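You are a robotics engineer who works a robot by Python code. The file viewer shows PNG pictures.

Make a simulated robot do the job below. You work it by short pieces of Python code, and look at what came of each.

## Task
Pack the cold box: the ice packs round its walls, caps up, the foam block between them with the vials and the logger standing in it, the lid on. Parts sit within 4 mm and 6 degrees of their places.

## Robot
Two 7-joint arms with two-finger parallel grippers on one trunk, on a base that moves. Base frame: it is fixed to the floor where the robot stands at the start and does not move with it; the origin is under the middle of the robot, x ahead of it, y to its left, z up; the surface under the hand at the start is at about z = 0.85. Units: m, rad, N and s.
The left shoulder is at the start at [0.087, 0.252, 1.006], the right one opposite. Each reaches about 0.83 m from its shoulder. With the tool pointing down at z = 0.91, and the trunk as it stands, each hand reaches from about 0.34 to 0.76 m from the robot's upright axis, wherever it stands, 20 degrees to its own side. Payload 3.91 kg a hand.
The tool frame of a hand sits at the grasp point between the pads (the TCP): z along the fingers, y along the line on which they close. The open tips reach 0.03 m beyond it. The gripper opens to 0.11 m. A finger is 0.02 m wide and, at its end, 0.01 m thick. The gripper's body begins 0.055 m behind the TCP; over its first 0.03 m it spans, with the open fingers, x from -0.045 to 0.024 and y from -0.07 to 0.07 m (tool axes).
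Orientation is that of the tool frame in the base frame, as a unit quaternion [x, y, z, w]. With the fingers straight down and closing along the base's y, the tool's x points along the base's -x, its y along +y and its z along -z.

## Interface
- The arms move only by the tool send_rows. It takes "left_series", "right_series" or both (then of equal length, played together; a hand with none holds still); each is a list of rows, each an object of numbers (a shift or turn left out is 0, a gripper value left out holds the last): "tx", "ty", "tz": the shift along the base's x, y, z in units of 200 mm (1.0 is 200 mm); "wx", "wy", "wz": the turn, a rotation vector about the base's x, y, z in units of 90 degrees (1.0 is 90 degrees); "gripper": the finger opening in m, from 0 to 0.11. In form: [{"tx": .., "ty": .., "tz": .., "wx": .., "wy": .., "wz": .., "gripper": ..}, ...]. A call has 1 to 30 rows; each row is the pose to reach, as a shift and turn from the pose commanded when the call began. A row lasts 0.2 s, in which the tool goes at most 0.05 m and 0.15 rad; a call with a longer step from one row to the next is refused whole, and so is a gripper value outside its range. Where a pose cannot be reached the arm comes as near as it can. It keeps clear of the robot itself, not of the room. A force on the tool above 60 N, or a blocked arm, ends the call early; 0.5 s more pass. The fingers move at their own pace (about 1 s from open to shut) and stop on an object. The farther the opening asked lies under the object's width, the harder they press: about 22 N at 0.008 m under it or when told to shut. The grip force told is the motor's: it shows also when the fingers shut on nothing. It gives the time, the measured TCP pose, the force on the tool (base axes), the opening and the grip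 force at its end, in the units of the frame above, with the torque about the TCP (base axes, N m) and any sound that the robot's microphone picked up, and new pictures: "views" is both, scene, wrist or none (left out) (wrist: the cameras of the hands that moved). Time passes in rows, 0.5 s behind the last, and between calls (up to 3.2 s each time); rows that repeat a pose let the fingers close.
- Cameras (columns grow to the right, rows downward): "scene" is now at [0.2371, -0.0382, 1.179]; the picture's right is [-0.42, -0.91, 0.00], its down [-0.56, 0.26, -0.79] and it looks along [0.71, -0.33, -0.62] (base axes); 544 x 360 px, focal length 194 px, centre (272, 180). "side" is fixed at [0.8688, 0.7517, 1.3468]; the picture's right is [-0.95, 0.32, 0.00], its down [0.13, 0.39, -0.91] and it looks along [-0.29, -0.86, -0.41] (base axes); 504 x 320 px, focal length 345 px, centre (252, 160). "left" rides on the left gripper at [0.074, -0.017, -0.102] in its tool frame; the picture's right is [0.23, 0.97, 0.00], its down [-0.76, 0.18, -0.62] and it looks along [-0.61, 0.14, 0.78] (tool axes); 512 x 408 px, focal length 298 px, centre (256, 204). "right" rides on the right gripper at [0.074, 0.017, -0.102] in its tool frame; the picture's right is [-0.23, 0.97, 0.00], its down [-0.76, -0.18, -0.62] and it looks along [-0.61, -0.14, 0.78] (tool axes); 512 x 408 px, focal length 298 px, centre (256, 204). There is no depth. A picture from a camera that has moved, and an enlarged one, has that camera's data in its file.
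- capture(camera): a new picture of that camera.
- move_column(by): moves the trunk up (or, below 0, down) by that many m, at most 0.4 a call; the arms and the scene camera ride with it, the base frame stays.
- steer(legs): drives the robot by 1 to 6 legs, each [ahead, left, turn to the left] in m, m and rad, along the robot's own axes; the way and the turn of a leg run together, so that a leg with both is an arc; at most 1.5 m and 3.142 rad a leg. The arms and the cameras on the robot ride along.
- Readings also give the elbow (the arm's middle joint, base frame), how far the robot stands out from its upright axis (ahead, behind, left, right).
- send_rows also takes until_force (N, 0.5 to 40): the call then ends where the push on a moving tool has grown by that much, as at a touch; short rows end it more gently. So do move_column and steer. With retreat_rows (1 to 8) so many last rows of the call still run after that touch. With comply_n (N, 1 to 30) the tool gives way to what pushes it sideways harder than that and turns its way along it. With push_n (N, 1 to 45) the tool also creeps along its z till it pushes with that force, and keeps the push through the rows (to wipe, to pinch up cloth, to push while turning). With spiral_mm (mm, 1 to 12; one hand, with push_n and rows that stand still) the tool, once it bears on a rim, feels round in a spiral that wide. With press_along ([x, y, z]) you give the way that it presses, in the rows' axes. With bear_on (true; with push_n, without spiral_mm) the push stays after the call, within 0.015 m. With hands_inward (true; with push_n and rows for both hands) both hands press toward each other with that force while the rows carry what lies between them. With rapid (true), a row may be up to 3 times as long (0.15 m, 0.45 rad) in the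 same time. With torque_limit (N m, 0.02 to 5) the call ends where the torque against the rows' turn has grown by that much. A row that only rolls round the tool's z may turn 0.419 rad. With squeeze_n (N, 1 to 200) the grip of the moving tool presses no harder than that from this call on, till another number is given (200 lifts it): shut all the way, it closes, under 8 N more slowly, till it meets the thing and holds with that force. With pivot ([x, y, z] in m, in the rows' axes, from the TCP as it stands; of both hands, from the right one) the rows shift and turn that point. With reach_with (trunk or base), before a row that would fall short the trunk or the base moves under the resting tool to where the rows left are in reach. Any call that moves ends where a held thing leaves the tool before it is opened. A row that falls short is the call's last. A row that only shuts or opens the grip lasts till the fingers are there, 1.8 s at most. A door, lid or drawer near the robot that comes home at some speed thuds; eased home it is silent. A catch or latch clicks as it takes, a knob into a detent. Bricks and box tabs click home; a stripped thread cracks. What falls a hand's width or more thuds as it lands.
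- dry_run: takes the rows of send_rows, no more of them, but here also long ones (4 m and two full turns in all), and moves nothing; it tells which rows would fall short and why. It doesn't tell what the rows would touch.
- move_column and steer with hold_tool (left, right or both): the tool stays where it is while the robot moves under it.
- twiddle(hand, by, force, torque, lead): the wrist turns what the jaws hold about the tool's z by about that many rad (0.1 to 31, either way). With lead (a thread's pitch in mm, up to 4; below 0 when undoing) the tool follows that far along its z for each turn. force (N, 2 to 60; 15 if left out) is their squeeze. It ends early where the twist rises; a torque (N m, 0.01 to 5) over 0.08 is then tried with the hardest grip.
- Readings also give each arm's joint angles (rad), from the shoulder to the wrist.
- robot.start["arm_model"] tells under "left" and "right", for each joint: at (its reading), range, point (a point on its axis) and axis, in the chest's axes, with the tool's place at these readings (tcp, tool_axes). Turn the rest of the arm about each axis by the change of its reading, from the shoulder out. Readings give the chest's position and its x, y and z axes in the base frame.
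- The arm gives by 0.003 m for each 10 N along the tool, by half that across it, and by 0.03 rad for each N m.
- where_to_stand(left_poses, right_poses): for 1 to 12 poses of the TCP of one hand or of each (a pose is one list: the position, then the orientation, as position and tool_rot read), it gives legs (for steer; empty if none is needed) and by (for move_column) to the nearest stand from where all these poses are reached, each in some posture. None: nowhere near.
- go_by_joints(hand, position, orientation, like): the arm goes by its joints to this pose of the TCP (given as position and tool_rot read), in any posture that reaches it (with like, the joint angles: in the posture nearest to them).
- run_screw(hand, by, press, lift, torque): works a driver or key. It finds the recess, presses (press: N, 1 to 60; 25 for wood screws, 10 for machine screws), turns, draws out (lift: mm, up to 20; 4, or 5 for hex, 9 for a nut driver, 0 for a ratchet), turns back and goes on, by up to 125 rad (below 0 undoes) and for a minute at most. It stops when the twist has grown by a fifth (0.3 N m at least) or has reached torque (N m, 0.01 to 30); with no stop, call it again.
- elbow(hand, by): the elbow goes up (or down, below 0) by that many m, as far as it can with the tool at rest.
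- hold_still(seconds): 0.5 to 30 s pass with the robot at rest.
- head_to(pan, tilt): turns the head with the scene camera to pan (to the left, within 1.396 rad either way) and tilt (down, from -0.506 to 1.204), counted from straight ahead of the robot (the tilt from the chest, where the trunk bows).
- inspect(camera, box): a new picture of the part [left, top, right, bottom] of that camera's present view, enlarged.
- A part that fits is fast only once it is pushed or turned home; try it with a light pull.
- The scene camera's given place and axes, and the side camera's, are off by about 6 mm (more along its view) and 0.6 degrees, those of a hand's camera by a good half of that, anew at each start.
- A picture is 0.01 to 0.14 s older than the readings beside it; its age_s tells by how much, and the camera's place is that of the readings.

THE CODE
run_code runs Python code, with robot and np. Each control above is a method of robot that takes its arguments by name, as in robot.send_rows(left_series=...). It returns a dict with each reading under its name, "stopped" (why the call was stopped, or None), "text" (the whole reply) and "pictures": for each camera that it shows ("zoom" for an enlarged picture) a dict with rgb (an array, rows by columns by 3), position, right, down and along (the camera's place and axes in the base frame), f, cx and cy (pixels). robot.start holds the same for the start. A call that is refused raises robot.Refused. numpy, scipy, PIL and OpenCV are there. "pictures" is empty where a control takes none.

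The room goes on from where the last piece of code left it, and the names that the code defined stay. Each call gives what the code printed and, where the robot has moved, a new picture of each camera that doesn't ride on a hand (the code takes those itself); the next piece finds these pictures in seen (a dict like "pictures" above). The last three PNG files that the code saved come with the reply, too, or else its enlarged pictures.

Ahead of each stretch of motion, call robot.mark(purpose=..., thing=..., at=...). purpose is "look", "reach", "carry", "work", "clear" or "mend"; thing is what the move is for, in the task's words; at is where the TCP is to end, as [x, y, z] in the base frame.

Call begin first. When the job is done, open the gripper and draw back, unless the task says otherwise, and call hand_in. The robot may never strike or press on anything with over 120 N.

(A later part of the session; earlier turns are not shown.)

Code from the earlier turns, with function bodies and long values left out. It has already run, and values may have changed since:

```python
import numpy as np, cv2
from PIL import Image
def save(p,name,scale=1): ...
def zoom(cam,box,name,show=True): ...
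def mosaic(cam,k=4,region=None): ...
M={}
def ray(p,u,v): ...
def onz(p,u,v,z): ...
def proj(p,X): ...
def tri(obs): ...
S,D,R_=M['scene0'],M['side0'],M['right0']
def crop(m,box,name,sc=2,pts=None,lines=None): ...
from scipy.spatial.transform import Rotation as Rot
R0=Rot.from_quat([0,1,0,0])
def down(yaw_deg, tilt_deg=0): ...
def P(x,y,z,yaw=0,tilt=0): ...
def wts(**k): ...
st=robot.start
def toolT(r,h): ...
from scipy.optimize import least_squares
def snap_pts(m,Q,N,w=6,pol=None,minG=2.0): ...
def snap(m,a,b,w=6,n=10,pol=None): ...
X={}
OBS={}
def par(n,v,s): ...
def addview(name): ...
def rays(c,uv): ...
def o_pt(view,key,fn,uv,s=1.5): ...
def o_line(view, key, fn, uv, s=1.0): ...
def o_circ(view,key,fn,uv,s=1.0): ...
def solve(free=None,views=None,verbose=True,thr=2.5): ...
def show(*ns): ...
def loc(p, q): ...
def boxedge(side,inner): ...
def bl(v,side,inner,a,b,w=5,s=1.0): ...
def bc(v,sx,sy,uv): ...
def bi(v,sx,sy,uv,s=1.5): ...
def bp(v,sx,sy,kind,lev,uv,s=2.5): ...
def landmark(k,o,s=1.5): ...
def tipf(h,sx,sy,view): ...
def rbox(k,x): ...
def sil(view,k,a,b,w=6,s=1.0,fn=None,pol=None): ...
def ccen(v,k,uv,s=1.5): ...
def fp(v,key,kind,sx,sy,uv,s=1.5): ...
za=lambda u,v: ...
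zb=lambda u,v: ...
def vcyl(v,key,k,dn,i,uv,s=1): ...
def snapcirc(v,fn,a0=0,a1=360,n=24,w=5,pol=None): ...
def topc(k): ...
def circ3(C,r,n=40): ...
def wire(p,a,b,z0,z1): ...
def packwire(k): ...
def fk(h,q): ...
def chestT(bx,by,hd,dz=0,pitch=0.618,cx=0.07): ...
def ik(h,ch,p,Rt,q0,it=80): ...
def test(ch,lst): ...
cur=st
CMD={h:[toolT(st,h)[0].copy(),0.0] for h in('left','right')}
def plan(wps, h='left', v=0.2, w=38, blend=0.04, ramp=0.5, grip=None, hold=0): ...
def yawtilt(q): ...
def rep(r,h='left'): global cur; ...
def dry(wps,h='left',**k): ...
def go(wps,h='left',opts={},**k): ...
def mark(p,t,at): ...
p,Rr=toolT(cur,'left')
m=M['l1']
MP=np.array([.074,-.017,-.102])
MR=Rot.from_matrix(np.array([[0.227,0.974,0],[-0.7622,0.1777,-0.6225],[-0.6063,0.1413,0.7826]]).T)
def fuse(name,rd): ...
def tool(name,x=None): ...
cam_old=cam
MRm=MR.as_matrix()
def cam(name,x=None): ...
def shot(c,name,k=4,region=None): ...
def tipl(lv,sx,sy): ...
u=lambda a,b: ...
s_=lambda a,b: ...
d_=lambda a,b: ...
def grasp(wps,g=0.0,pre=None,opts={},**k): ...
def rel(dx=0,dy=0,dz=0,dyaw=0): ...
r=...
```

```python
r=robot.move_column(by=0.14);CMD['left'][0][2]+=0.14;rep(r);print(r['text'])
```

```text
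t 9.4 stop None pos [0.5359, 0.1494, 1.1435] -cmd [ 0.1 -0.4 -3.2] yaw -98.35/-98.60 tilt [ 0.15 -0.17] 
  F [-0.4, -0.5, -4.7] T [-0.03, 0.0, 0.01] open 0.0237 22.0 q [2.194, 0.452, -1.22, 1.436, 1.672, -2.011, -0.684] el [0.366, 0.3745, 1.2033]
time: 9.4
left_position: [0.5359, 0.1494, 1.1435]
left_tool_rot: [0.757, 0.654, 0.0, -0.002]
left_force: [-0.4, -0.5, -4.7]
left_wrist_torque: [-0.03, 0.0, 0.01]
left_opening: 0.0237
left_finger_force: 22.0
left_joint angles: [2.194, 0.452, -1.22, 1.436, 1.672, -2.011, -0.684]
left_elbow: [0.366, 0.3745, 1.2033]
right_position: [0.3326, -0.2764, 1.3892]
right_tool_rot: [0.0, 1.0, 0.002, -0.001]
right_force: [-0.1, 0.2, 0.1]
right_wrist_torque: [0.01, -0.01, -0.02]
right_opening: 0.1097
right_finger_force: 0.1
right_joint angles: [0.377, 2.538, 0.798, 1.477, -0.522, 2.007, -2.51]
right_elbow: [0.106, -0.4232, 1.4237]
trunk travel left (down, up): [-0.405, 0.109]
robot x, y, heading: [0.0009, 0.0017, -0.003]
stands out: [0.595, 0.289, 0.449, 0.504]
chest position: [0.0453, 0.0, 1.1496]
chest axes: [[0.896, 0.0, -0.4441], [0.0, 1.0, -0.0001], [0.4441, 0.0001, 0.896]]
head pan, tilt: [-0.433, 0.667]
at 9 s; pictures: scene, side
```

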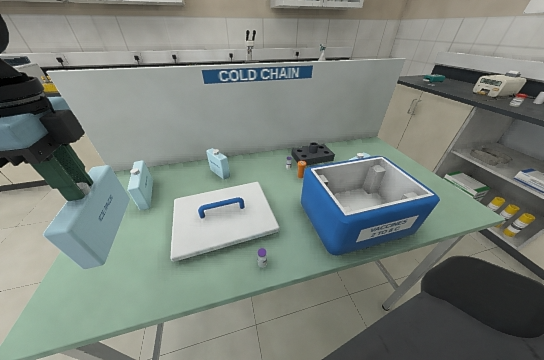

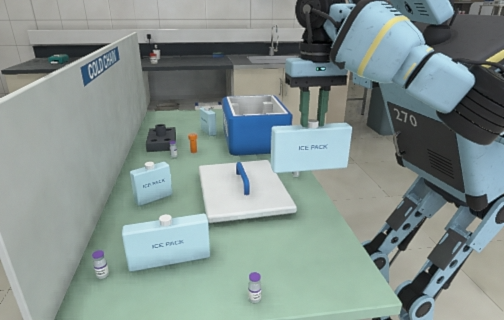

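```python
CMD['left'][0]=np.array([.5358,.1498,1.1440])
shot('scene','s3');print(M['s3']['position'])
def drystand(stand,seq):
    bx,by,hd=stand;c,s=np.cos(np.radians(hd)),np.sin(np.radians(hd));rows=[]
    b0=cur['robot x, y, heading']
    for x,y,z,yaw in seq:
        d=np.array([x-bx,y-by]);q=loc(b0,[c*d[0]+s*d[1],-s*d[0]+c*d[1],z]);e=(q-CMD['left'][0])/.2
        rows.append(dict(tx=e[0],ty=e[1],tz=e[2],wz=(yaw-hd+np.degrees(b0[2])-CMD['left'][1])/90))
    try: return robot.dry_run(left_series=rows)['text']
    except robot.Refused as e: return 'REF '+str(e)
near=[(.388,-.435,1.14,-189.4),(.388,-.435,1.0,-189.4),(.388,-.435,1.05,-189.4)]
s1=near+[(.65,-.35,1.06,-160),(.85,-.05,1.05,-120),(.847,.155,.977,-92.6),(.847,.13,1.12,-92.6),(.8,-.25,1.14,-45),(.526,-.458,1.14,-9.4),(.526,-.458,1.0,-9.4),(.526,-.458,1.05,-9.4),(.8625,-.113,.977,-69),(.8625,-.113,1.1,-69),(.474,-.346,1.14,-99.4),(.474,-.346,1.0,-99.4)]
s2=[(.474,-.346,1.05,-99.4),(.611,-.5885,.977,-169.6),(.611,-.5885,1.14,-169.6),(.44,-.547,1.14,-99.4),(.44,-.547,1.0,-99.4),(.44,-.547,1.05,-99.4),(.804,-.525,.92,-98),(.804,-.525,1.02,-98),(.457,-.447,1.09,-99),(.457,-.447,.95,-99)]
s3=[(.49,-.40,1.05,-50),(.8,-.25,1.05,-40),(.979,.156,1.02,-10),(.979,.156,.92,-10),(.979,.156,1.0,-10),(.8,-.25,1.08,-40),(.49,-.40,1.08,-50),(.75,-.2,1.05,-40),(.8,.1,1.05,-10),(.712,.306,.92,0),(.8,.1,1.05,-10),(.75,-.2,1.08,-40),(.44,-.39,1.08,-50),(.44,-.39,.95,-50)]
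for sd in [(.19,-.11,-58),(.2,-.14,-50)]:
    print(sd,'shoulder',loc((sd[0],sd[1],np.radians(sd[2])),[.063,.252,0]))
    for s in(s1,s2,s3): print('  ',drystand(sd,s))
```

```text
[ 0.1952 -0.0381  1.3242]
(0.19, -0.11, -58) shoulder [ 0.4371 -0.0299  0.    ]
   left hand would fall short: row 9, 10, 11, 14 (row 9: joint 2 at its end (1 is at the shoulder); short by 0.04 m and 0.07 rad; another posture of the arm reaches the last pose; with reach_with the robot looks for a place from which the rows are in reach)
   every row is in reach
   left hand would fall short: row 10, 11 (row 10: joint 2, 6 at its end (1 is at the shoulder); short by 0.119 m and 0.07 rad; another posture of the arm reaches the last pose; with reach_with the robot looks for a place from which the rows are in reach)
(0.2, -0.14, -50) shoulder [ 0.4335 -0.0263  0.    ]
   left hand would fall short: row 9, 10, 11, 12, 14, 15 (row 9: joint 2 at its end (1 is at the shoulder); short by 0.089 m and 0.157 rad; another posture of the arm reaches the last pose; with reach_with the robot looks for a place from which the rows are in reach)
   every row is in reach
   left hand would fall short: row 13, 14 (row 13: joint 2 at its end (1 is at the shoulder); short by 0.078 m and 0.035 rad; another posture of the arm reaches the last pose; with reach_with the robot looks for a place from which the rows are in reach)
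at 9 s; pictures: scene, side, 158_zoom.png, 159_zoom.png, 160_zoom.png
```

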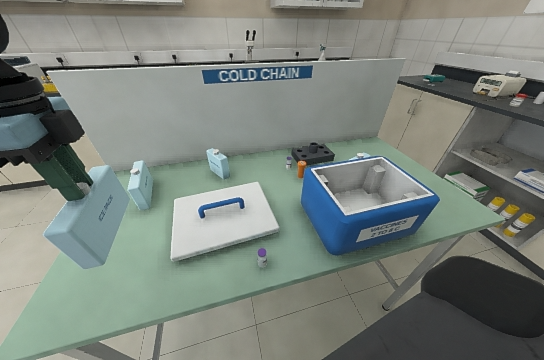

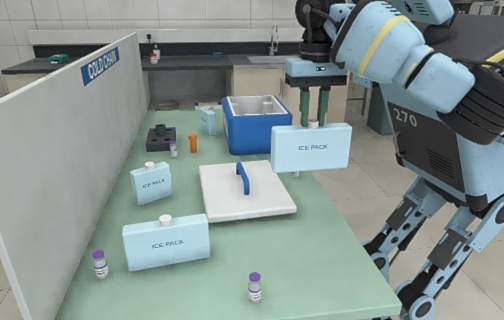

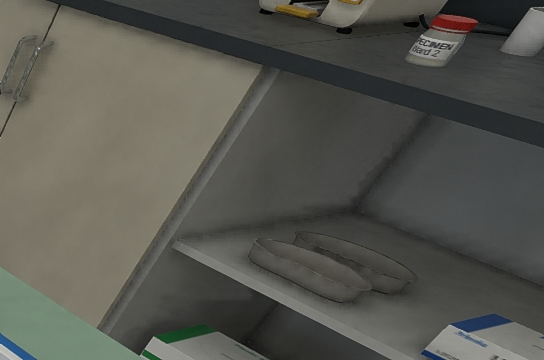

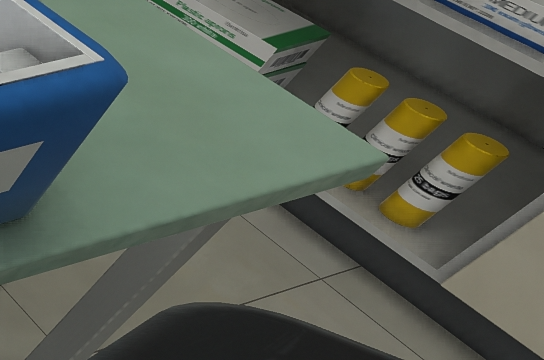

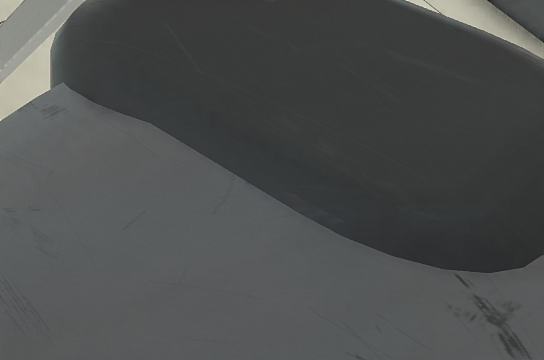

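```python
s1=near+[(.65,-.38,1.05,-140),(.8625,-.113,1.01,-69),(.8625,-.113,.977,-69),(.85,-.15,1.02,-69),(.72,-.28,1.11,-80),(.474,-.346,1.14,-99.4),(.474,-.346,1.0,-99.4)]
s1b=[(.474,-.346,1.05,-99.4),(.75,-.28,1.04,-95),(.86,-.05,1.01,-93),(.847,.155,1.0,-92.6),(.847,.155,.977,-92.6),(.85,.155,1.0,-92.6),(.87,-.05,1.0,-80),(.85,-.2,1.03,-60),(.75,-.33,1.12,-35),(.526,-.458,1.14,-9.4),(.526,-.458,1.0,-9.4),(.526,-.458,1.05,-9.4),(.611,-.5885,1.0,10.4),(.611,-.5885,.977,10.4),(.611,-.5885,1.14,10.4),(.44,-.547,1.14,-99.4),(.44,-.547,1.0,-99.4)]
s1c=[(.474,-.346,1.05,-99.4),(.75,-.28,1.04,-95),(.86,-.05,1.01,-93),(.847,.155,1.0,-92.6),(.847,.155,.977,-92.6),(.85,.155,1.0,-92.6),(.87,-.05,1.0,-110),(.85,-.2,1.03,-130),(.75,-.33,1.12,-160),(.526,-.458,1.14,-189.4),(.526,-.458,1.0,-189.4),(.526,-.458,1.05,-189.4),(.611,-.5885,1.0,-169.6),(.611,-.5885,.977,-169.6),(.611,-.5885,1.14,-169.6),(.44,-.547,1.14,-99.4),(.44,-.547,1.0,-99.4)]
for sd in [(.19,-.11,-58),(.2,-.13,-54)]:
    print(sd,'shoulder',loc((sd[0],sd[1],np.radians(sd[2])),[.063,.252,0]))
    for s in(s1,s1b,s1c,s2,s3[:7]): print('  ',drystand(sd,s)[:150])
shot('side','d3',2);save(M['d3'],'a.png')
```

```text
(0.19, -0.11, -58) shoulder [ 0.4371 -0.0299  0.    ]
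   every row is in reach
   every row is in reach
   every row is in reach
   every row is in reach
   every row is in reach
(0.2, -0.13, -54) shoulder [ 0.4409 -0.0328  0.    ]
   every row is in reach
   every row is in reach
   every row is in reach
   every row is in reach
   every row is in reach
at 9 s; pictures: scene, side, a.png
```

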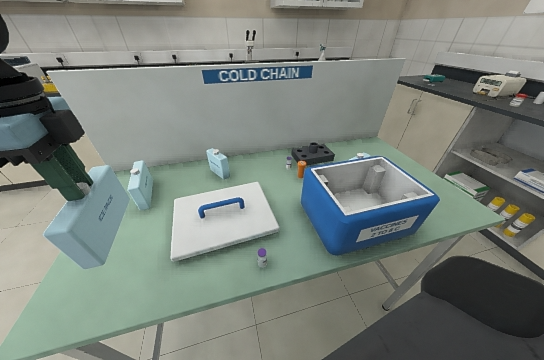

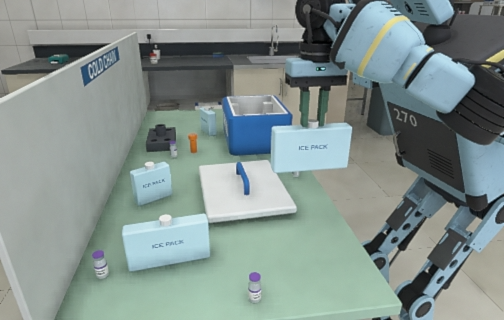

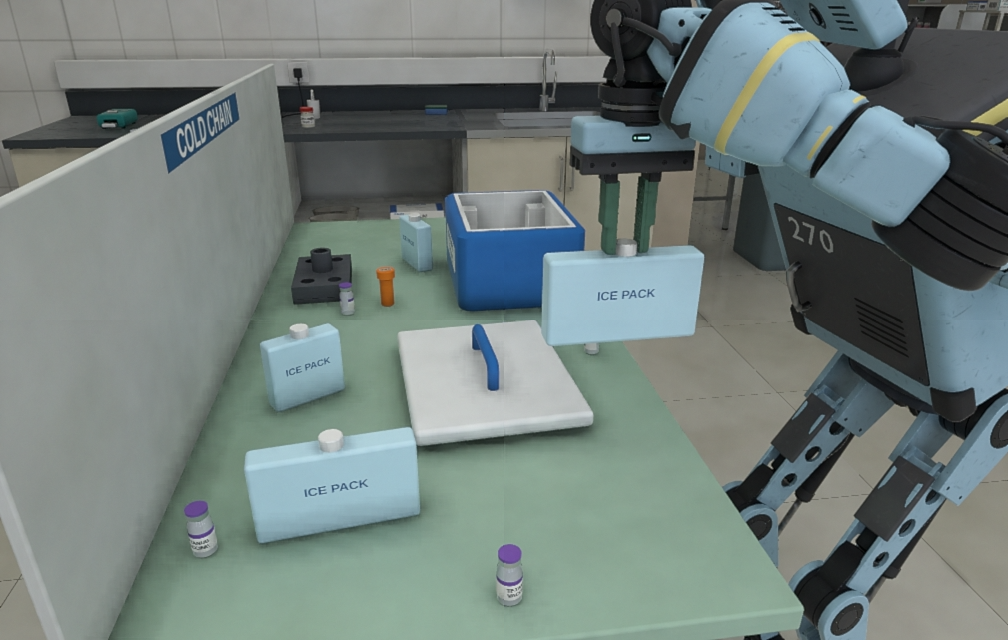

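```python
c=cam('d3')
def sym(a,b):
    r=least_squares(lambda q:np.r_[proj(c,[q[0],q[1],q[2]])-a,proj(c,[q[0],-q[1],q[2]])-b],[0,.15,.85]);return r.x,r.fun.round(1)
cs=[sym((965,412),(798,328)),sym((912,270),(775,206)),sym((800,590),(730,490))];print(cs)
e1=onz(cam('scene0'),0,1400,.849);e2=onz(cam('scene0'),2170,775,.849);n=np.array([e1[1]-e2[1],e2[0]-e1[0],0]);n/=np.linalg.norm(n);print(e1,e2,n)
for sd in [(.19,-.11,-58),(.2,-.13,-54)]:
    for q,_ in cs: w=loc((sd[0],sd[1],np.radians(sd[2])),q);print(sd,w,(e1-w)@n)
```

```text
[(array([-0.012 ,  0.1664,  0.8146]), array([-2.6,  4.4,  3.3, -5.7])), (array([0.1188, 0.1358, 1.0441]), array([ 1.4, -3.5, -1.8,  4.4])), (array([0.1405, 0.114 , 0.4947]), array([ 6. , -5.7, -7.1,  6.8]))]
[0.4383 0.2645 0.849 ] [ 0.2701 -0.8099  0.849 ] [ 0.988  -0.1547  0.    ]
(0.19, -0.11, -58) [ 0.3247 -0.0117  0.8146] 0.06947894087648779
(0.19, -0.11, -58) [ 0.3681 -0.1387  1.0441] 0.006957991641571273
(0.19, -0.11, -58) [ 0.3612 -0.1687  0.4947] 0.009200686084863009
(0.2, -0.13, -54) [ 0.3276 -0.0225  0.8146] 0.06502243051767567
(0.2, -0.13, -54) [ 0.3797 -0.1462  1.0441] -0.005634639458314022
(0.2, -0.13, -54) [ 0.3748 -0.1766  0.4947] -0.005539238292122182
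at 9 s; pictures: none, as the robot has not moved
```

```python
def leg_to(x,y,hd,b=None):
    b=b if b is not None else cur['robot x, y, heading'];th=np.radians(hd)-b[2];c,s=np.cos(b[2]),np.sin(b[2]);d=np.array([x-b[0],y-b[1]]);d=np.array([c*d[0]+s*d[1],-s*d[0]+c*d[1]])
    V=np.eye(2) if abs(th)<1e-4 else np.array([[np.sin(th),np.cos(th)-1],[1-np.cos(th),np.sin(th)]])/th
    a=np.linalg.solve(V,d);return [float(a[0]),float(a[1]),float(th)]
def drive(legs):
    b0=np.array(cur['robot x, y, heading']);r=robot.steer(legs=legs);b1=np.array(r['robot x, y, heading'])
    q=CMD['left'][0]-[b0[0],b0[1],0];q=loc((0,0,-b0[2]),q);CMD['left']=[loc(b1,q),CMD['left'][1]+np.degrees(b1[2]-b0[2])];rep(r);print('base',b1,np.degrees(b1[2]));return r
lg=leg_to(.195,-.118,-56);print(lg)
r=drive([lg])
shot('left','l4');shot('scene','s4');shot('side','d4')
def boxwire():
    a,b,t,z=X['boxd'];px,py,pz,fz=X['post'];p=X['box'];L=[loc(p,[[i*a,j*b,z] for i,j in[(1,1),(1,-1),(-1,-1),(-1,1),(1,1)]]),loc(p,[[i*(a-t),j*(b-t),z] for i,j in[(1,1),(1,-1),(-1,-1),(-1,1),(1,1)]])]
    for i in(-1,1):
        for j in(-1,1): L.append(loc(p,[[i*(a-t),j*py,pz],[i*px,j*py,pz],[i*px,j*(b-t),pz]]))
    return L
crop(cam('l4'),(0,0,2048,1200),'a.png',.7,lines=boxwire()+packwire('Dd'))
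crop(cam('s4'),(0,200,1400,1200),'b.png',1,lines=boxwire()+packwire('Dd'))
```

```text
[0.23685679655522782, -0.014801650471313054, -0.9743843811168246]
t 12.7 stop None pos [0.6257, -0.4721, 1.146] -cmd [-0.9 -1.9  2. ] yaw -153.51/-153.60 tilt [-0.2  -0.16] 
  F [-0.1, 0.1, -4.6] T [-0.01, 0.0, -0.03] open 0.0237 21.3 q [2.196, 0.452, -1.218, 1.436, 1.672, -2.011, -0.684] el [0.7125, -0.2086, 1.2025]
base [ 0.1985 -0.117  -0.963 ] -55.17583567109828
l4 tcp-cmd [-0.9 -1.9  2. ] cam-cmd [ 1.1 -0.9  1.6] cam yaw,tilt (np.float64(-153.53379438789563), array([-0.084 , -0.0915]))
at 13 s; pictures: scene, side, a.png, b.png
```

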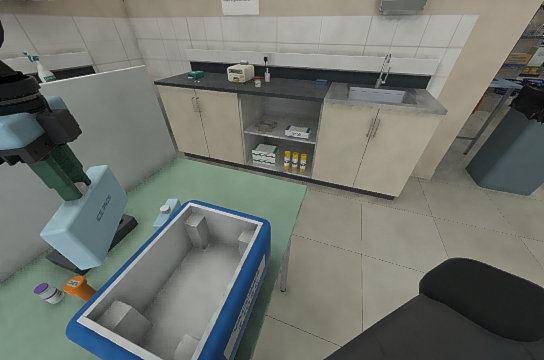

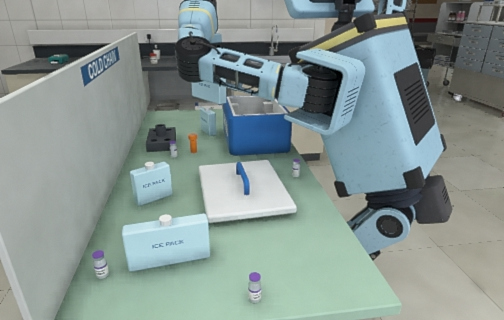

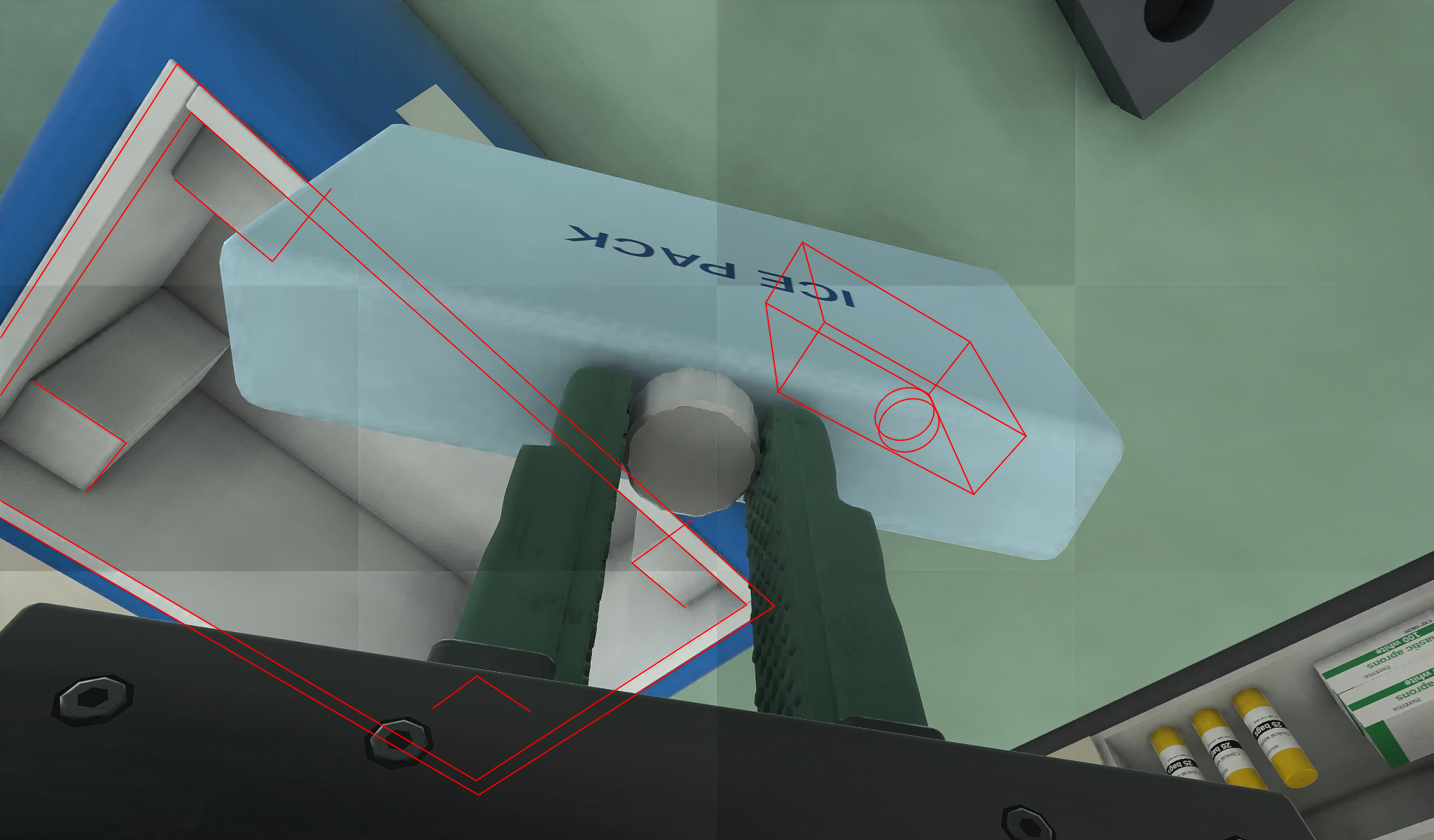

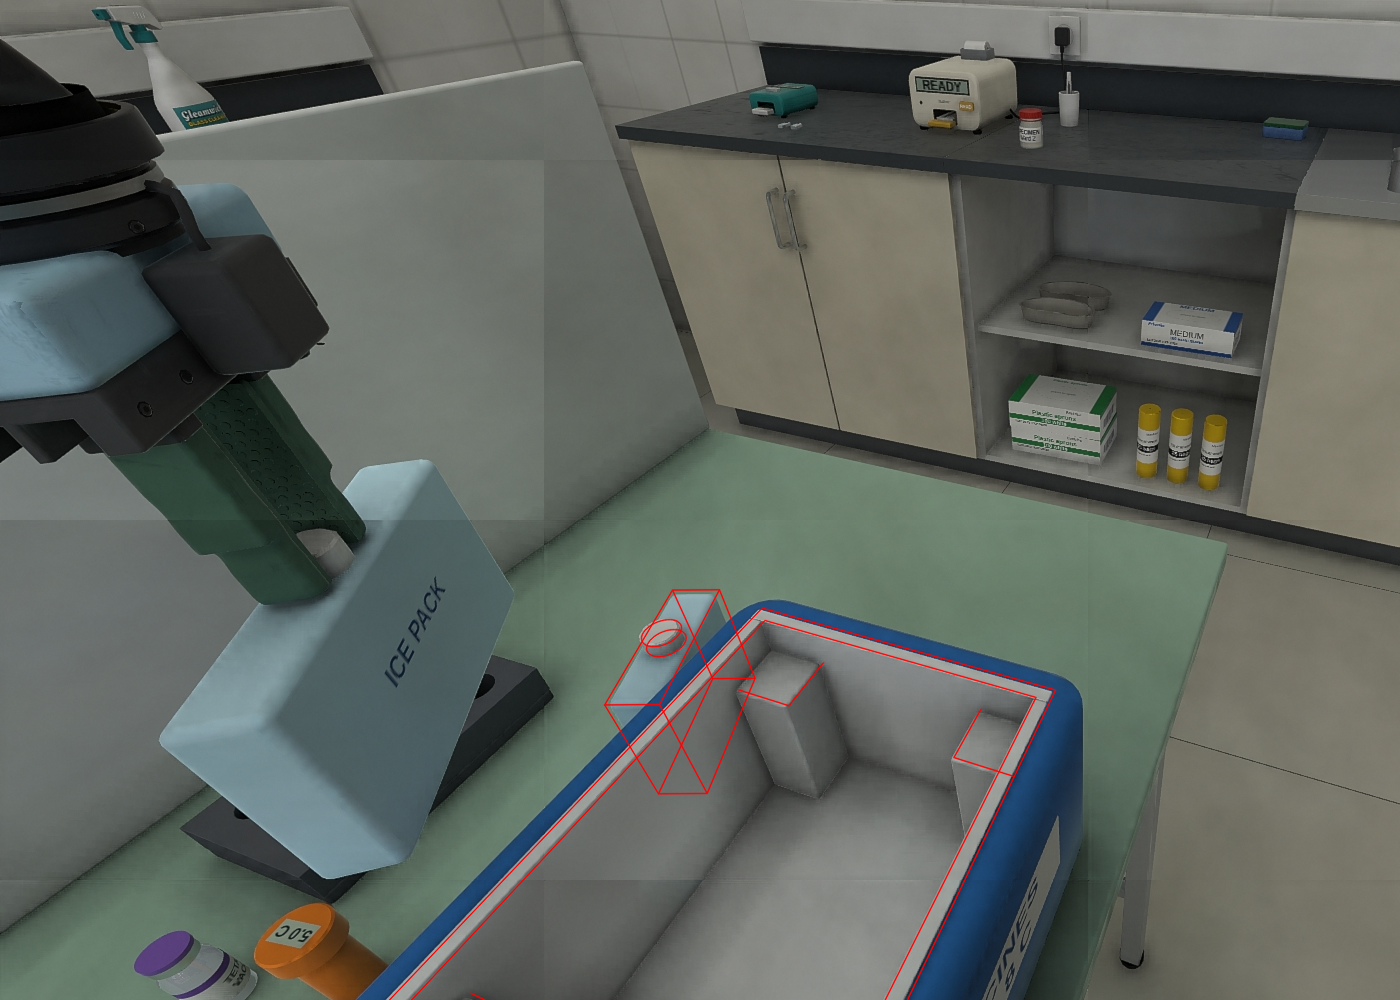

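```python
mark('look','cold box',CMD['left'][0])
r=robot.head_to(pan=0.3,tilt=0.85);rep(r)
shot('scene','s5')
def col(m,q):
    q=np.atleast_2d(q);H,W=m['rgb'].shape[:2];ok=(q[:,0]>3)&(q[:,0]<W-3)&(q[:,1]>3)&(q[:,1]<H-3)
    c=m['rgb'][np.clip(q[:,1],0,H-1).astype(int),np.clip(q[:,0],0,W-1).astype(int)].astype(float);c[~ok]=0;return c
def fitline(E,minn=4):
    if len(E)<minn: return None
    best=None
    for i in range(len(E)):
        for j in range(i+2,len(E)):
            d=E[j]-E[i];n=np.array([-d[1],d[0]])/(np.linalg.norm(d)+1e-9);ok=np.abs((E-E[i])@n)<0.9
            if best is None or ok.sum()>best.sum(): best=ok
    if best.sum()<max(minn,0.5*len(E)): return None
    F=E[best];c=F.mean(0);d=np.linalg.svd(F-c)[2][0];t=(F-c)@d;return np.array([c+t.min()*d,c+t.max()*d])
def autobox(v,w=None):
    c=cam(v);m=M[v];got=[]
    for side in 'nflr':
        o0,o1=boxedge(side,0)(X);i0,i1=boxedge(side,1)(X);t=np.linspace(.04,.96,40)[:,None]
        I=i0+t*(i1-i0);out=((o0+o1)-(i0+i1))/2;O=I+out;un=out/np.linalg.norm(out)
        if (((I-c['position'])@c['along'])<0.02).all(): continue
        cw=col(m,proj(c,I+out/2));cb=col(m,proj(c,O+un*.004-[0,0,.001]))
        ok=(cw.min(1)>70)&(cw.max(1)-cw.min(1)<0.14*cw.max(1))&(cb[:,2]>1.8*cb[:,0])&(cb[:,2]>40)
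        if ok.sum()<4: continue
        facing=(c['position']-O[20])@un>0
        for inner,Pn in((0,O),(1,I)):
            q=proj(c,Pn[ok]);d=q[-1]-q[0];n=np.array([-d[1],d[0]])/np.linalg.norm(d)
            wd=(proj(c,(I+out/2)[ok])-q)@n;n=n*np.sign(wd.mean())
            uv=fitline(snap_pts(m,q,[n]*len(q),w or max(3,1.2*np.abs(wd).mean()),(1,0,0) if not inner else (.33,.33,.33),1.5))
            if uv is not None: o_line(v,'box'+side+str(inner),boxedge(side,inner),uv,1.2 if facing==bool(inner) else 2.5);got.append(side+str(inner))
    print(v,got)
for v in('s3','s4','s5','l4'): autobox(v)
u=lambda a,b:(a/.7,b/.7)
bp('l4',-1,1,'i',0,u(124,441));bp('l4',1,-1,'i',0,u(631,561));bp('l4',-1,1,'y',1,u(162,287),4)
bp('s4',1,-1,'i',1,(816,998),3);bp('s4',1,-1,'x',1,(775,985),3);bp('s4',1,-1,'y',1,(850,958),3);bp('s4',-1,-1,'i',0,(951,958));bp('s4',1,-1,'i',0,(787,907))
o_pt('s4','walltop',lambda x:x['p_walltop'],(583,262),3)
ccen('s4','Dd',(661,834),2);ccen('s4','V2',(164,1152),2);ccen('s4','LOG',(295,1133),2)
solve();show('cam_left','cam_scene','v_l4','v_s4','v_s5','zt','box','boxd','post','packd')
crop(cam('s5'),(300,200,1700,1200),'b.png',1,lines=boxwire()+packwire('Dd'))
```

```text
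t 14.2 stop None pos [0.6258, -0.472, 1.1461] -cmd [-0.8 -1.8  2.1] yaw -153.51/-153.60 tilt [-0.2  -0.16] 
  F [0.1, -0.6, -4.6] T [0.0, 0.01, 0.0] open 0.0237 22.2 q [2.196, 0.452, -1.218, 1.436, 1.672, -2.011, -0.684] el [0.7139, -0.2065, 1.2058]
s3 ['n0', 'n1', 'f0', 'f1', 'l0', 'l1', 'r0', 'r1']
s4 ['n0', 'n1', 'f0', 'f1', 'l0', 'l1', 'r0', 'r1']
s5 ['n0', 'n1', 'f0', 'f1', 'l0', 'l1', 'r0', 'r1']
l4 ['n0', 'n1', 'f0', 'f1', 'l0', 'l1', 'r0', 'r1']
rms 0.4312016373403019 it 4
cam_left [ 0.0034  0.0009 -0.0022 -0.0062  0.0054  0.004   0.0005] +- [0.3 0.6 0.9 1.5 1.4 1.2 1.6]
cam_scene [-0.0051  0.0022 -0.0061 -0.0027  0.0055  0.0002 -0.001 ] +- [0.7 1.  1.  1.4 1.5 1.3 1.4]
v_l4 [-0.0001 -0.0003 -0.0003  0.0002  0.0002 -0.0001] +- [0.6 0.6 0.5 1.4 1.3 1.3]
v_s4 [-0.0002 -0.0002 -0.0002 -0.0003  0.0004  0.0001] +- [0.6 0.6 0.6 1.2 1.2 1.2]
v_s5 [ 0.0001 -0.0001 -0.0002  0.0001 -0.      0.    ] +- [0.5 0.5 0.6 1.2 1.3 1.3]
zt [0.8493] +- [1.1]
box [ 0.4583 -0.447  -0.1622] +- [0.5 0.6 1.4]
boxd [0.0949 0.1273 0.008  0.9928] +- [0.2 0.3 0.2 1. ]
post [0.0522 0.0849 0.9683 0.8752] +- [0.3 0.3 1.1 1.5]
packd [0.0165 0.0831 0.0504 0.9449 0.007  0.9544 0.0119] +- [0.2 0.3 0.4 1.  0.7 1.1 0.1]
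at 14 s; pictures: scene, side, b.png
```

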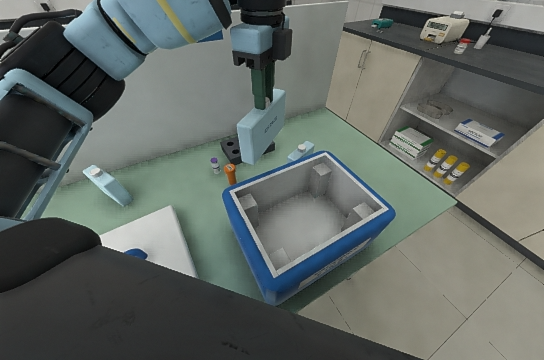

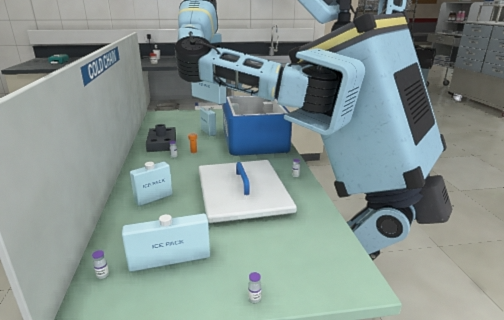

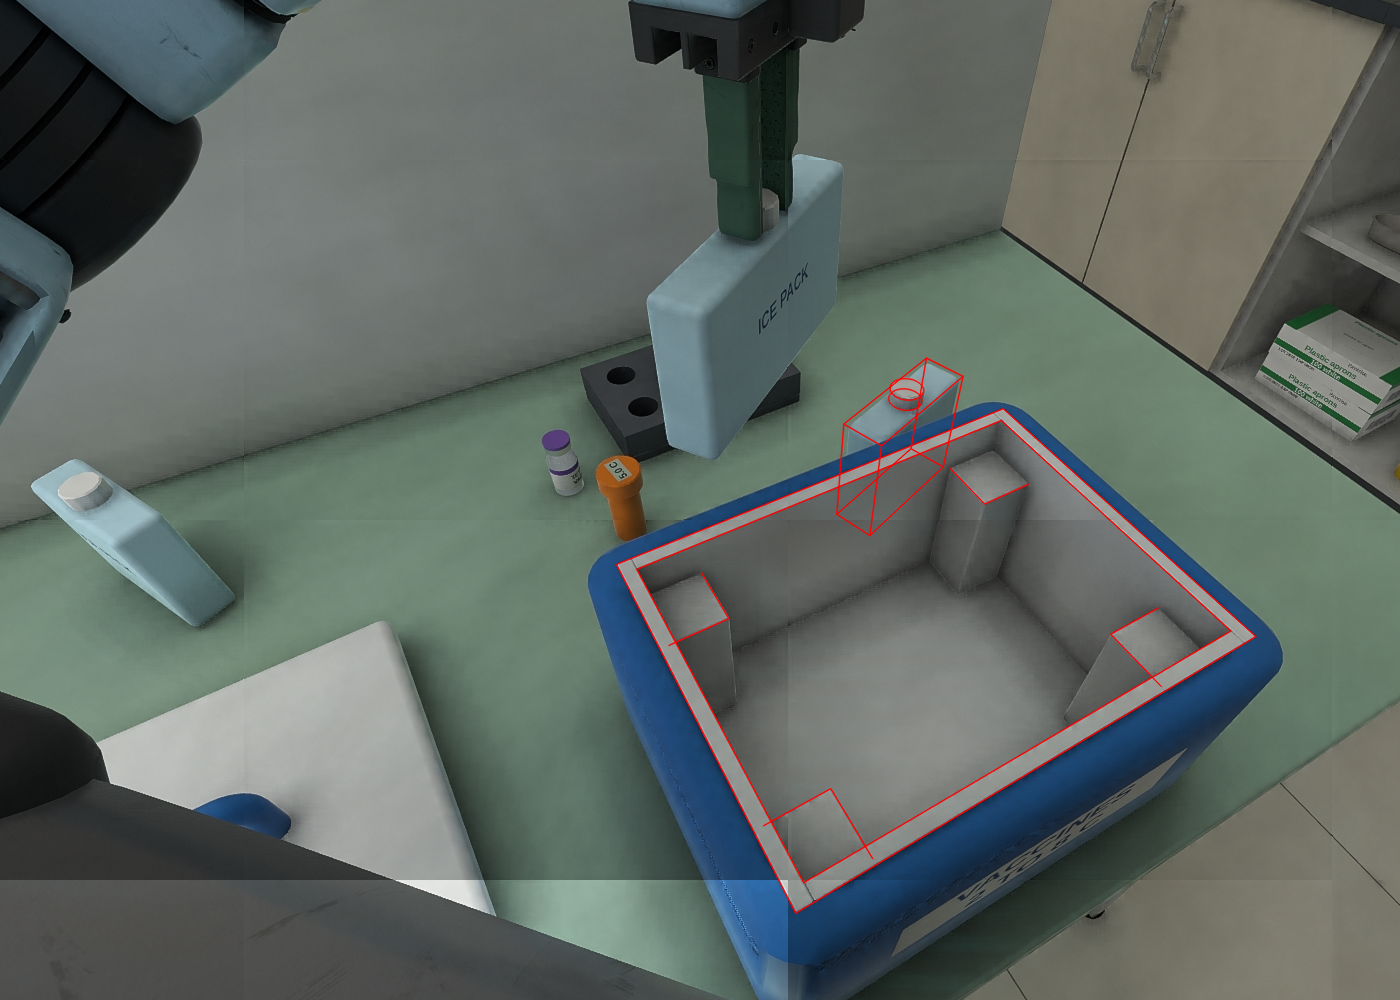

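```python
from scipy.spatial import ConvexHull
def ispack(c): return (c[:,2]>1.08*c[:,0])&(c[:,2]<1.75*c[:,0])&(c[:,2]>0.97*c[:,1])&(c[:,1]>1.05*c[:,0])&(c[:,2]>55)
def autosil(v,k,fn=None,w=8,inside=ispack,s=1.0,outside=None):
    fn=fn or (lambda x:rbox(k,x));c=cam(v);m=M[v];Cn,r=fn(X);q=proj(c,Cn);hv=ConvexHull(q).vertices;ce=Cn.mean(0);got=[]
    for key in [key for key in OBS if key[0]==v and key[1].startswith(k+'_a')]: del OBS[key]
    for i,j in zip(hv,np.roll(hv,1)):
        n3=np.cross(Cn[i]-c['position'],Cn[j]-Cn[i]);n3/=np.linalg.norm(n3);n3*=np.sign(n3@(Cn[i]-ce))
        Pn=Cn[i]+np.linspace(.03,.97,24)[:,None]*(Cn[j]-Cn[i])+r*n3;Q=proj(c,Pn);d=Q[-1]-Q[0]
        if np.linalg.norm(d)<15: continue
        n=np.array([-d[1],d[0]])/np.linalg.norm(d);n*=np.sign(n@(Q[12]-q.mean(0)))
        E=snap_pts(m,Q,[n]*24,w)
        if len(E)==0: continue
        co=col(m,E+4*n);ok=inside(col(m,E-4*n))&~inside(co)&((co.max(1)>75) if outside is None else outside(co))
        uv=fitline(E[ok],5)
        if uv is None: continue
        e=uv[1]-uv[0]
        if abs(e@n)/np.linalg.norm(e)>0.12: continue
        def f(x,i=i,j=j):
            Cn,r=fn(x);return Cn[i],Cn[j],r,Cn.mean(0)
        o_line(v,'%s_a%d%d'%(k,i,j),f,uv,s);got.append((int(i),int(j)))
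    print(v,k,got)
R0m=R0.as_matrix()
def heldT(k,lv,x):
    # object frame: origin at fingertip level on the tool axis, axes like the base for yaw 0
    p,Rt=tool(lv,x);h=x['h_'+k];B=Rt@R0m.T;return p+B@(np.array([0,0,-.03])+h[:3]),B@cv2.Rodrigues(h[3:6].copy())[0]
def heldpack(k,lv):
    def f(x):
        d=x['packd'];r=d[4];a,b,H=d[0],d[1] if k[0] in 'AB' else d[2],d[3]-x['zt'][0];o,B=heldT(k,lv,x)
        return o+np.array([[i*(a-r),j*(b-r),z] for i in(-1,1) for j in(-1,1) for z in(-H+r,-r)])@B.T,r
    return f
par('h_A',[0,0,-.001,0,0,0],np.array([.002,.0005,.002,.01,.02,.03]))
for v in('l4','s4','s5'): autosil(v,'hA',heldpack('A','l4'),12)
for v in('s3','s4','s5'):
    for k in('C','Dd')+(('B',) if v=='s3' else ()):
        if not(v=='s4' and k=='C'): autosil(v,k,w=5)
z=lambda a,b:(a+300,b+200)
for sx,sy,uv in[(1,1,(728,618)),(1,-1,(986,503)),(-1,-1,(1112,634)),(-1,1,(831,789))]: bp('s5',sx,sy,'i',0,z(*uv),1.5)
bp('s5',1,-1,'i',1,z(961,591));bp('s5',1,1,'i',1,z(736,708));bp('s5',-1,-1,'i',1,z(1065,717))
solve();show('cam_left','h_A','v_l4','box','boxd','post','packd','C','Dd','B');print(tool('l4')[0],CMD['left'],np.degrees(X['h_A'][3:]))
```

```text
l4 hA [(1, 5), (0, 1), (2, 0), (3, 2), (7, 3), (5, 7)]
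s4 hA [(0, 4), (1, 0), (3, 1), (7, 3), (6, 7), (4, 6)]
s5 hA [(7, 3), (6, 7), (4, 6), (0, 4), (3, 1)]
s3 C [(2, 3), (4, 6), (5, 4), (1, 5), (3, 1)]
s3 Dd [(5, 7), (1, 5)]
s3 B [(6, 2), (7, 6), (5, 7), (1, 5), (0, 1)]
s4 Dd [(7, 6), (5, 7), (1, 5), (0, 1)]
s5 C [(5, 4), (1, 5), (3, 1), (2, 3), (4, 6)]
s5 Dd [(5, 7), (1, 5), (0, 1), (7, 6)]
rms 0.44539267095560714 it 4
 bad ('side0', 'B_e23_833') [2.7 2.7]
cam_left [ 0.0034  0.0008 -0.0023 -0.0069  0.0053  0.0039  0.0007] +- [0.2 0.6 0.8 1.3 1.3 1.2 1.5]
h_A [-0.0007 -0.     -0.0013  0.0062 -0.0006 -0.0018] +- [0.2 0.2 0.9 2.1 2.1 1.7]
v_l4 [ 0.0001 -0.0002 -0.0002 -0.0002  0.0004  0.0004] +- [0.6 0.6 0.5 1.3 1.3 1.2]
box [ 0.4582 -0.4472 -0.1624] +- [0.5 0.6 1.3]
boxd [0.0949 0.1273 0.008  0.9928] +- [0.2 0.2 0.1 0.9]
post [0.0523 0.0852 0.9684 0.8753] +- [0.3 0.3 1.  1.3]
packd [0.0163 0.0829 0.0503 0.9449 0.0064 0.9545 0.0119] +- [0.2 0.2 0.3 0.9 0.6 1.  0.1]
C [ 0.8639 -0.1125  1.9297] +- [0.8 0.7 4.8]
Dd [ 0.6127 -0.5905  0.1809] +- [0.8 0.9 5.8]
B [0.8477 0.1556 1.5274] +- [0.9 0.7 3.2]
[ 0.6268 -0.4718  1.1456] [array([ 0.6266, -0.4702,  1.144 ]), np.float64(-153.603948332559)] [ 0.3531 -0.0338 -0.102 ]
at 14 s; pictures: none, as the robot has not moved
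```

```python
def plan(wps,h='left',v=0.2,w=38,ramp=0.5,grip=None,hold=0):
    Wp=np.array([list(CMD[h][0])+[CMD[h][1]]]+[list(a[:4]) for a in wps],float);vs=np.array([a[4] if len(a)>4 else v for a in wps])
    dt=np.maximum(np.linalg.norm(np.diff(Wp[:,:3],axis=0),axis=1)/vs,np.abs(np.diff(Wp[:,3]))/w)+1e-6
    T=np.r_[0,np.cumsum(dt)];n=max(1,int(np.ceil((T[-1]+ramp)/0.2)));T*=(n*0.2-ramp)/T[-1]
    ts=np.arange(1,n+1)*0.2;uu=np.linspace(-ramp,0,41);k=np.abs(np.sin(np.linspace(0,np.pi,41)))**0.5;k/=k.sum()
    path=np.array([[k@np.interp(t+uu,T,Wp[:,j]) for j in range(4)] for t in ts]);path[-1]=Wp[-1]
    path=np.vstack([path]+[path[-1:]]*hold);rows=[]
    for i,q in enumerate(path):
        d=(q[:3]-Wp[0,:3])/0.2;r=dict(tx=float(d[0]),ty=float(d[1]),tz=float(d[2]),wz=float((q[3]-Wp[0,3])/90))
        if grip is not None:
            g,fr=grip if isinstance(grip,tuple) else (grip,0)
            if i>=fr*len(path): r['gripper']=float(g)
        rows.append(r)
    return rows,path
def tyaw(lv): return yawtilt(Rot.from_matrix(tool(lv)[1]).as_quat())[0]
def wrap(a): return (a+180)%360-180
def sync(lv): CMD['left']=[tool(lv)[0].copy(),CMD['left'][1]+wrap(tyaw(lv)-CMD['left'][1])]
def inbox(x,y,z,yaw,v=None):
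    p=loc(X['box'],[x,y,z]);return (p[0],p[1],p[2],np.degrees(X['box'][2])+yaw)+((v,) if v else ())
def tobox(Pw): return loc((0,0,-X['box'][2]),np.asarray(Pw)-[X['box'][0],X['box'][1],0])
def heldrep(k,lv):
    o,B=heldT(k,lv,X);H=X['packd'][3]-X['zt'][0]
    print('pack top',tobox(o),'bottom',tobox(o-B[:,2]*H),'yaw in box',wrap(np.degrees(np.arctan2(B[1,0],B[0,0])-X['box'][2])),'tool',tobox(tool(lv)[0]))
    return tobox(o),tobox(o-B[:,2]*H)
sync('l4');mark('carry','ice pack',inbox(.0696,0,1.002,-180))
wp=[inbox(.065,0,1.141,-180,.15),inbox(.066,0,1.104,-180,.06)];dry(wp+[inbox(.0696,0,1.002,-180,.1)])
r=go(wp)
shot('left','l6');shot('scene','s6',4,(136,90,408,270))
autobox('l6');autobox('s6')
for v in('l6','s6'): autosil(v,'hA',heldpack('A','l6'),10)
solve();show('h_A','v_l6','box');heldrep('A','l6')
crop(cam('l6'),(0,0,2048,1200),'a.png',.6,lines=boxwire());crop(cam('s6'),(800,360,1632,1080),'b.png',1.2,lines=boxwire())
```

```text
16 rows: every row is in reach
t 16.8 stop None pos [0.5227, -0.4577, 1.1039] -cmd [-0.6  0.1 -0.1] yaw 170.71/-189.30 tilt [-0.13 -0.22] 
  F [0.1, 0.1, -4.5] T [0.01, -0.01, -0.01] open 0.0237 22.1 q [2.334, 0.414, -1.494, 1.709, 1.876, -1.728, -1.012] el [0.6982, -0.2133, 1.239]
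   {"left joints allow a turn about the tool's z of": [1.92, -4.363]}
l6 tcp-cmd [-0.6  0.1 -0.1] cam-cmd [-1.2  0.4 -0.9] cam yaw,tilt (np.float64(170.70928672350792), array([-0.0404, -0.1218]))
l6 ['f0', 'f1', 'l0', 'l1', 'r0', 'r1']
s6 ['n0', 'n1', 'f0', 'f1', 'l0', 'l1', 'r0', 'r1']
l6 hA [(1, 5), (0, 1), (2, 0), (3, 2), (7, 3), (5, 7)]
s6 hA [(7, 3), (6, 7), (1, 0), (3, 1)]
rms 0.4379332921185395 it 4
 bad ('side0', 'B_e23_833') [2.9 2.9]
h_A [-0.0007 -0.     -0.0013  0.0061 -0.0004 -0.0018] +- [0.2 0.1 0.9 1.7 1.8 1.5]
v_l6 [ 0.0001 -0.0001  0.0002  0.0001  0.      0.    ] +- [0.4 0.5 0.4 1.3 1.3 1.1]
box [ 0.4581 -0.4471 -0.1624] +- [0.4 0.5 1.2]
pack top [0.066  0.0002 1.0724] bottom [ 0.066  -0.0001  0.9773] yaw in box 179.91366813982683 tool [0.0652 0.0001 1.1037]
at 17 s; pictures: scene, side, a.png, b.png
```

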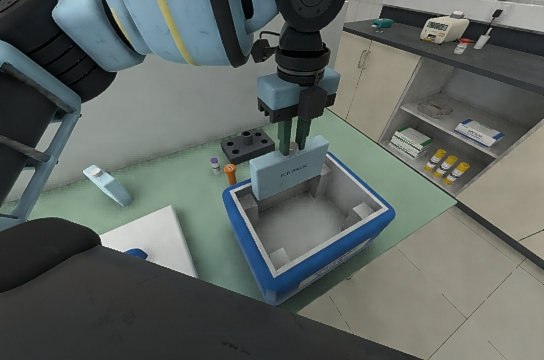

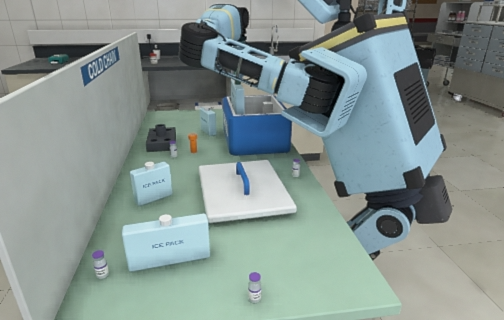

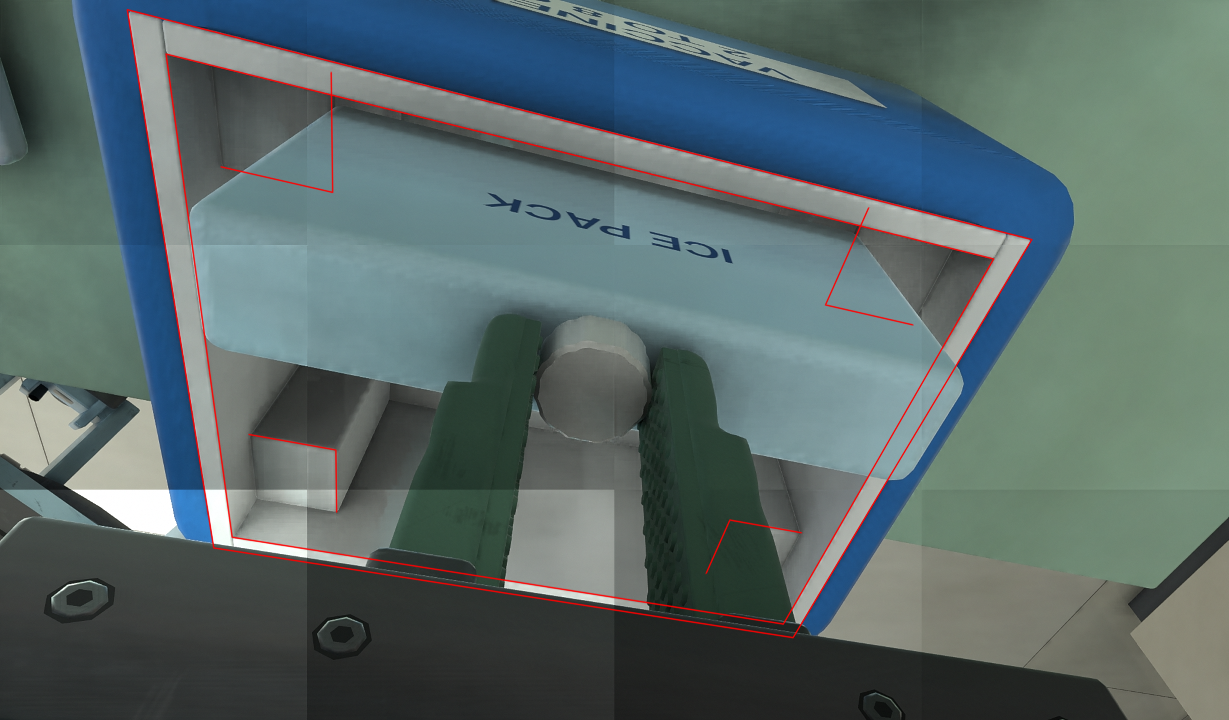

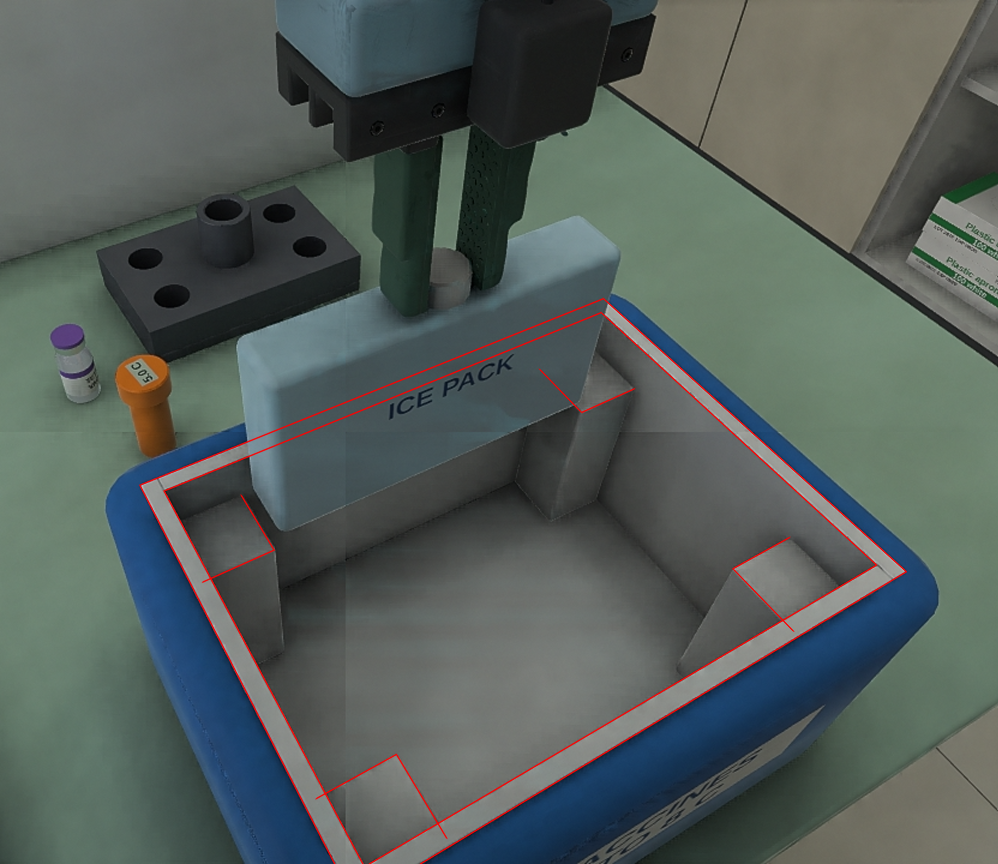

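```python
def relb(dx=0,dy=0,dz=0,dyaw=0,v=None):
    d=loc((0,0,X['box'][2]),[dx,dy,dz]);return rel(d[0],d[1],d[2],dyaw)+((v,) if v else ())
r=go([relb(.001,0,-.014,0.08,.04),relb(.0037,0,-.095,0.08,.1),relb(.0038,0,-.1032,0.08,.018)],hold=2)
shot('left','l7');shot('scene','s7',4,(136,90,408,270));autobox('l7');autobox('s7')
solve(['v_l7','v_s7'],['l7','s7']);heldrep('A','l7')
crop(cam('l7'),(0,0,2048,1200),'a.png',.5);crop(cam('s7'),(800,460,1632,1180),'b.png',1)
```

```text
t 19.5 stop None pos [0.5257, -0.4576, 1.0017] -cmd [-1.4  0.8  0.9] yaw 170.71/-189.22 tilt [-0.13 -0.22] 
  F [0.4, 1.2, -4.4] T [0.0, -0.01, 0.0] open 0.0237 22.3 q [2.183, 0.447, -1.602, 1.803, 1.712, -1.576, -0.986] el [0.7131, -0.2076, 1.1883]
   {'left_mean force': [0.01, -0.13, -4.65], 'right_mean force': [0.0, 0.28, 0.2], "left joints allow a turn about the tool's z of": [1.92, -4.014]}
l7 tcp-cmd [-1.4  0.8  0.9] cam-cmd [0.5 0.4 0.2] cam yaw,tilt (np.float64(170.69729134078372), array([ 0.0271, -0.1182]))
l7 ['f0', 'f1', 'r0', 'r1']
s7 ['n0', 'n1', 'f0', 'f1', 'l0', 'l1', 'r0', 'r1']
rms 0.14695468641753703 it 4
pack top [0.0704 0.0005 0.97  ] bottom [0.0704 0.0003 0.875 ] yaw in box 179.9399170957422 tool [0.0696 0.0004 1.0014]
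at 20 s; pictures: scene, side, a.png, b.png
```

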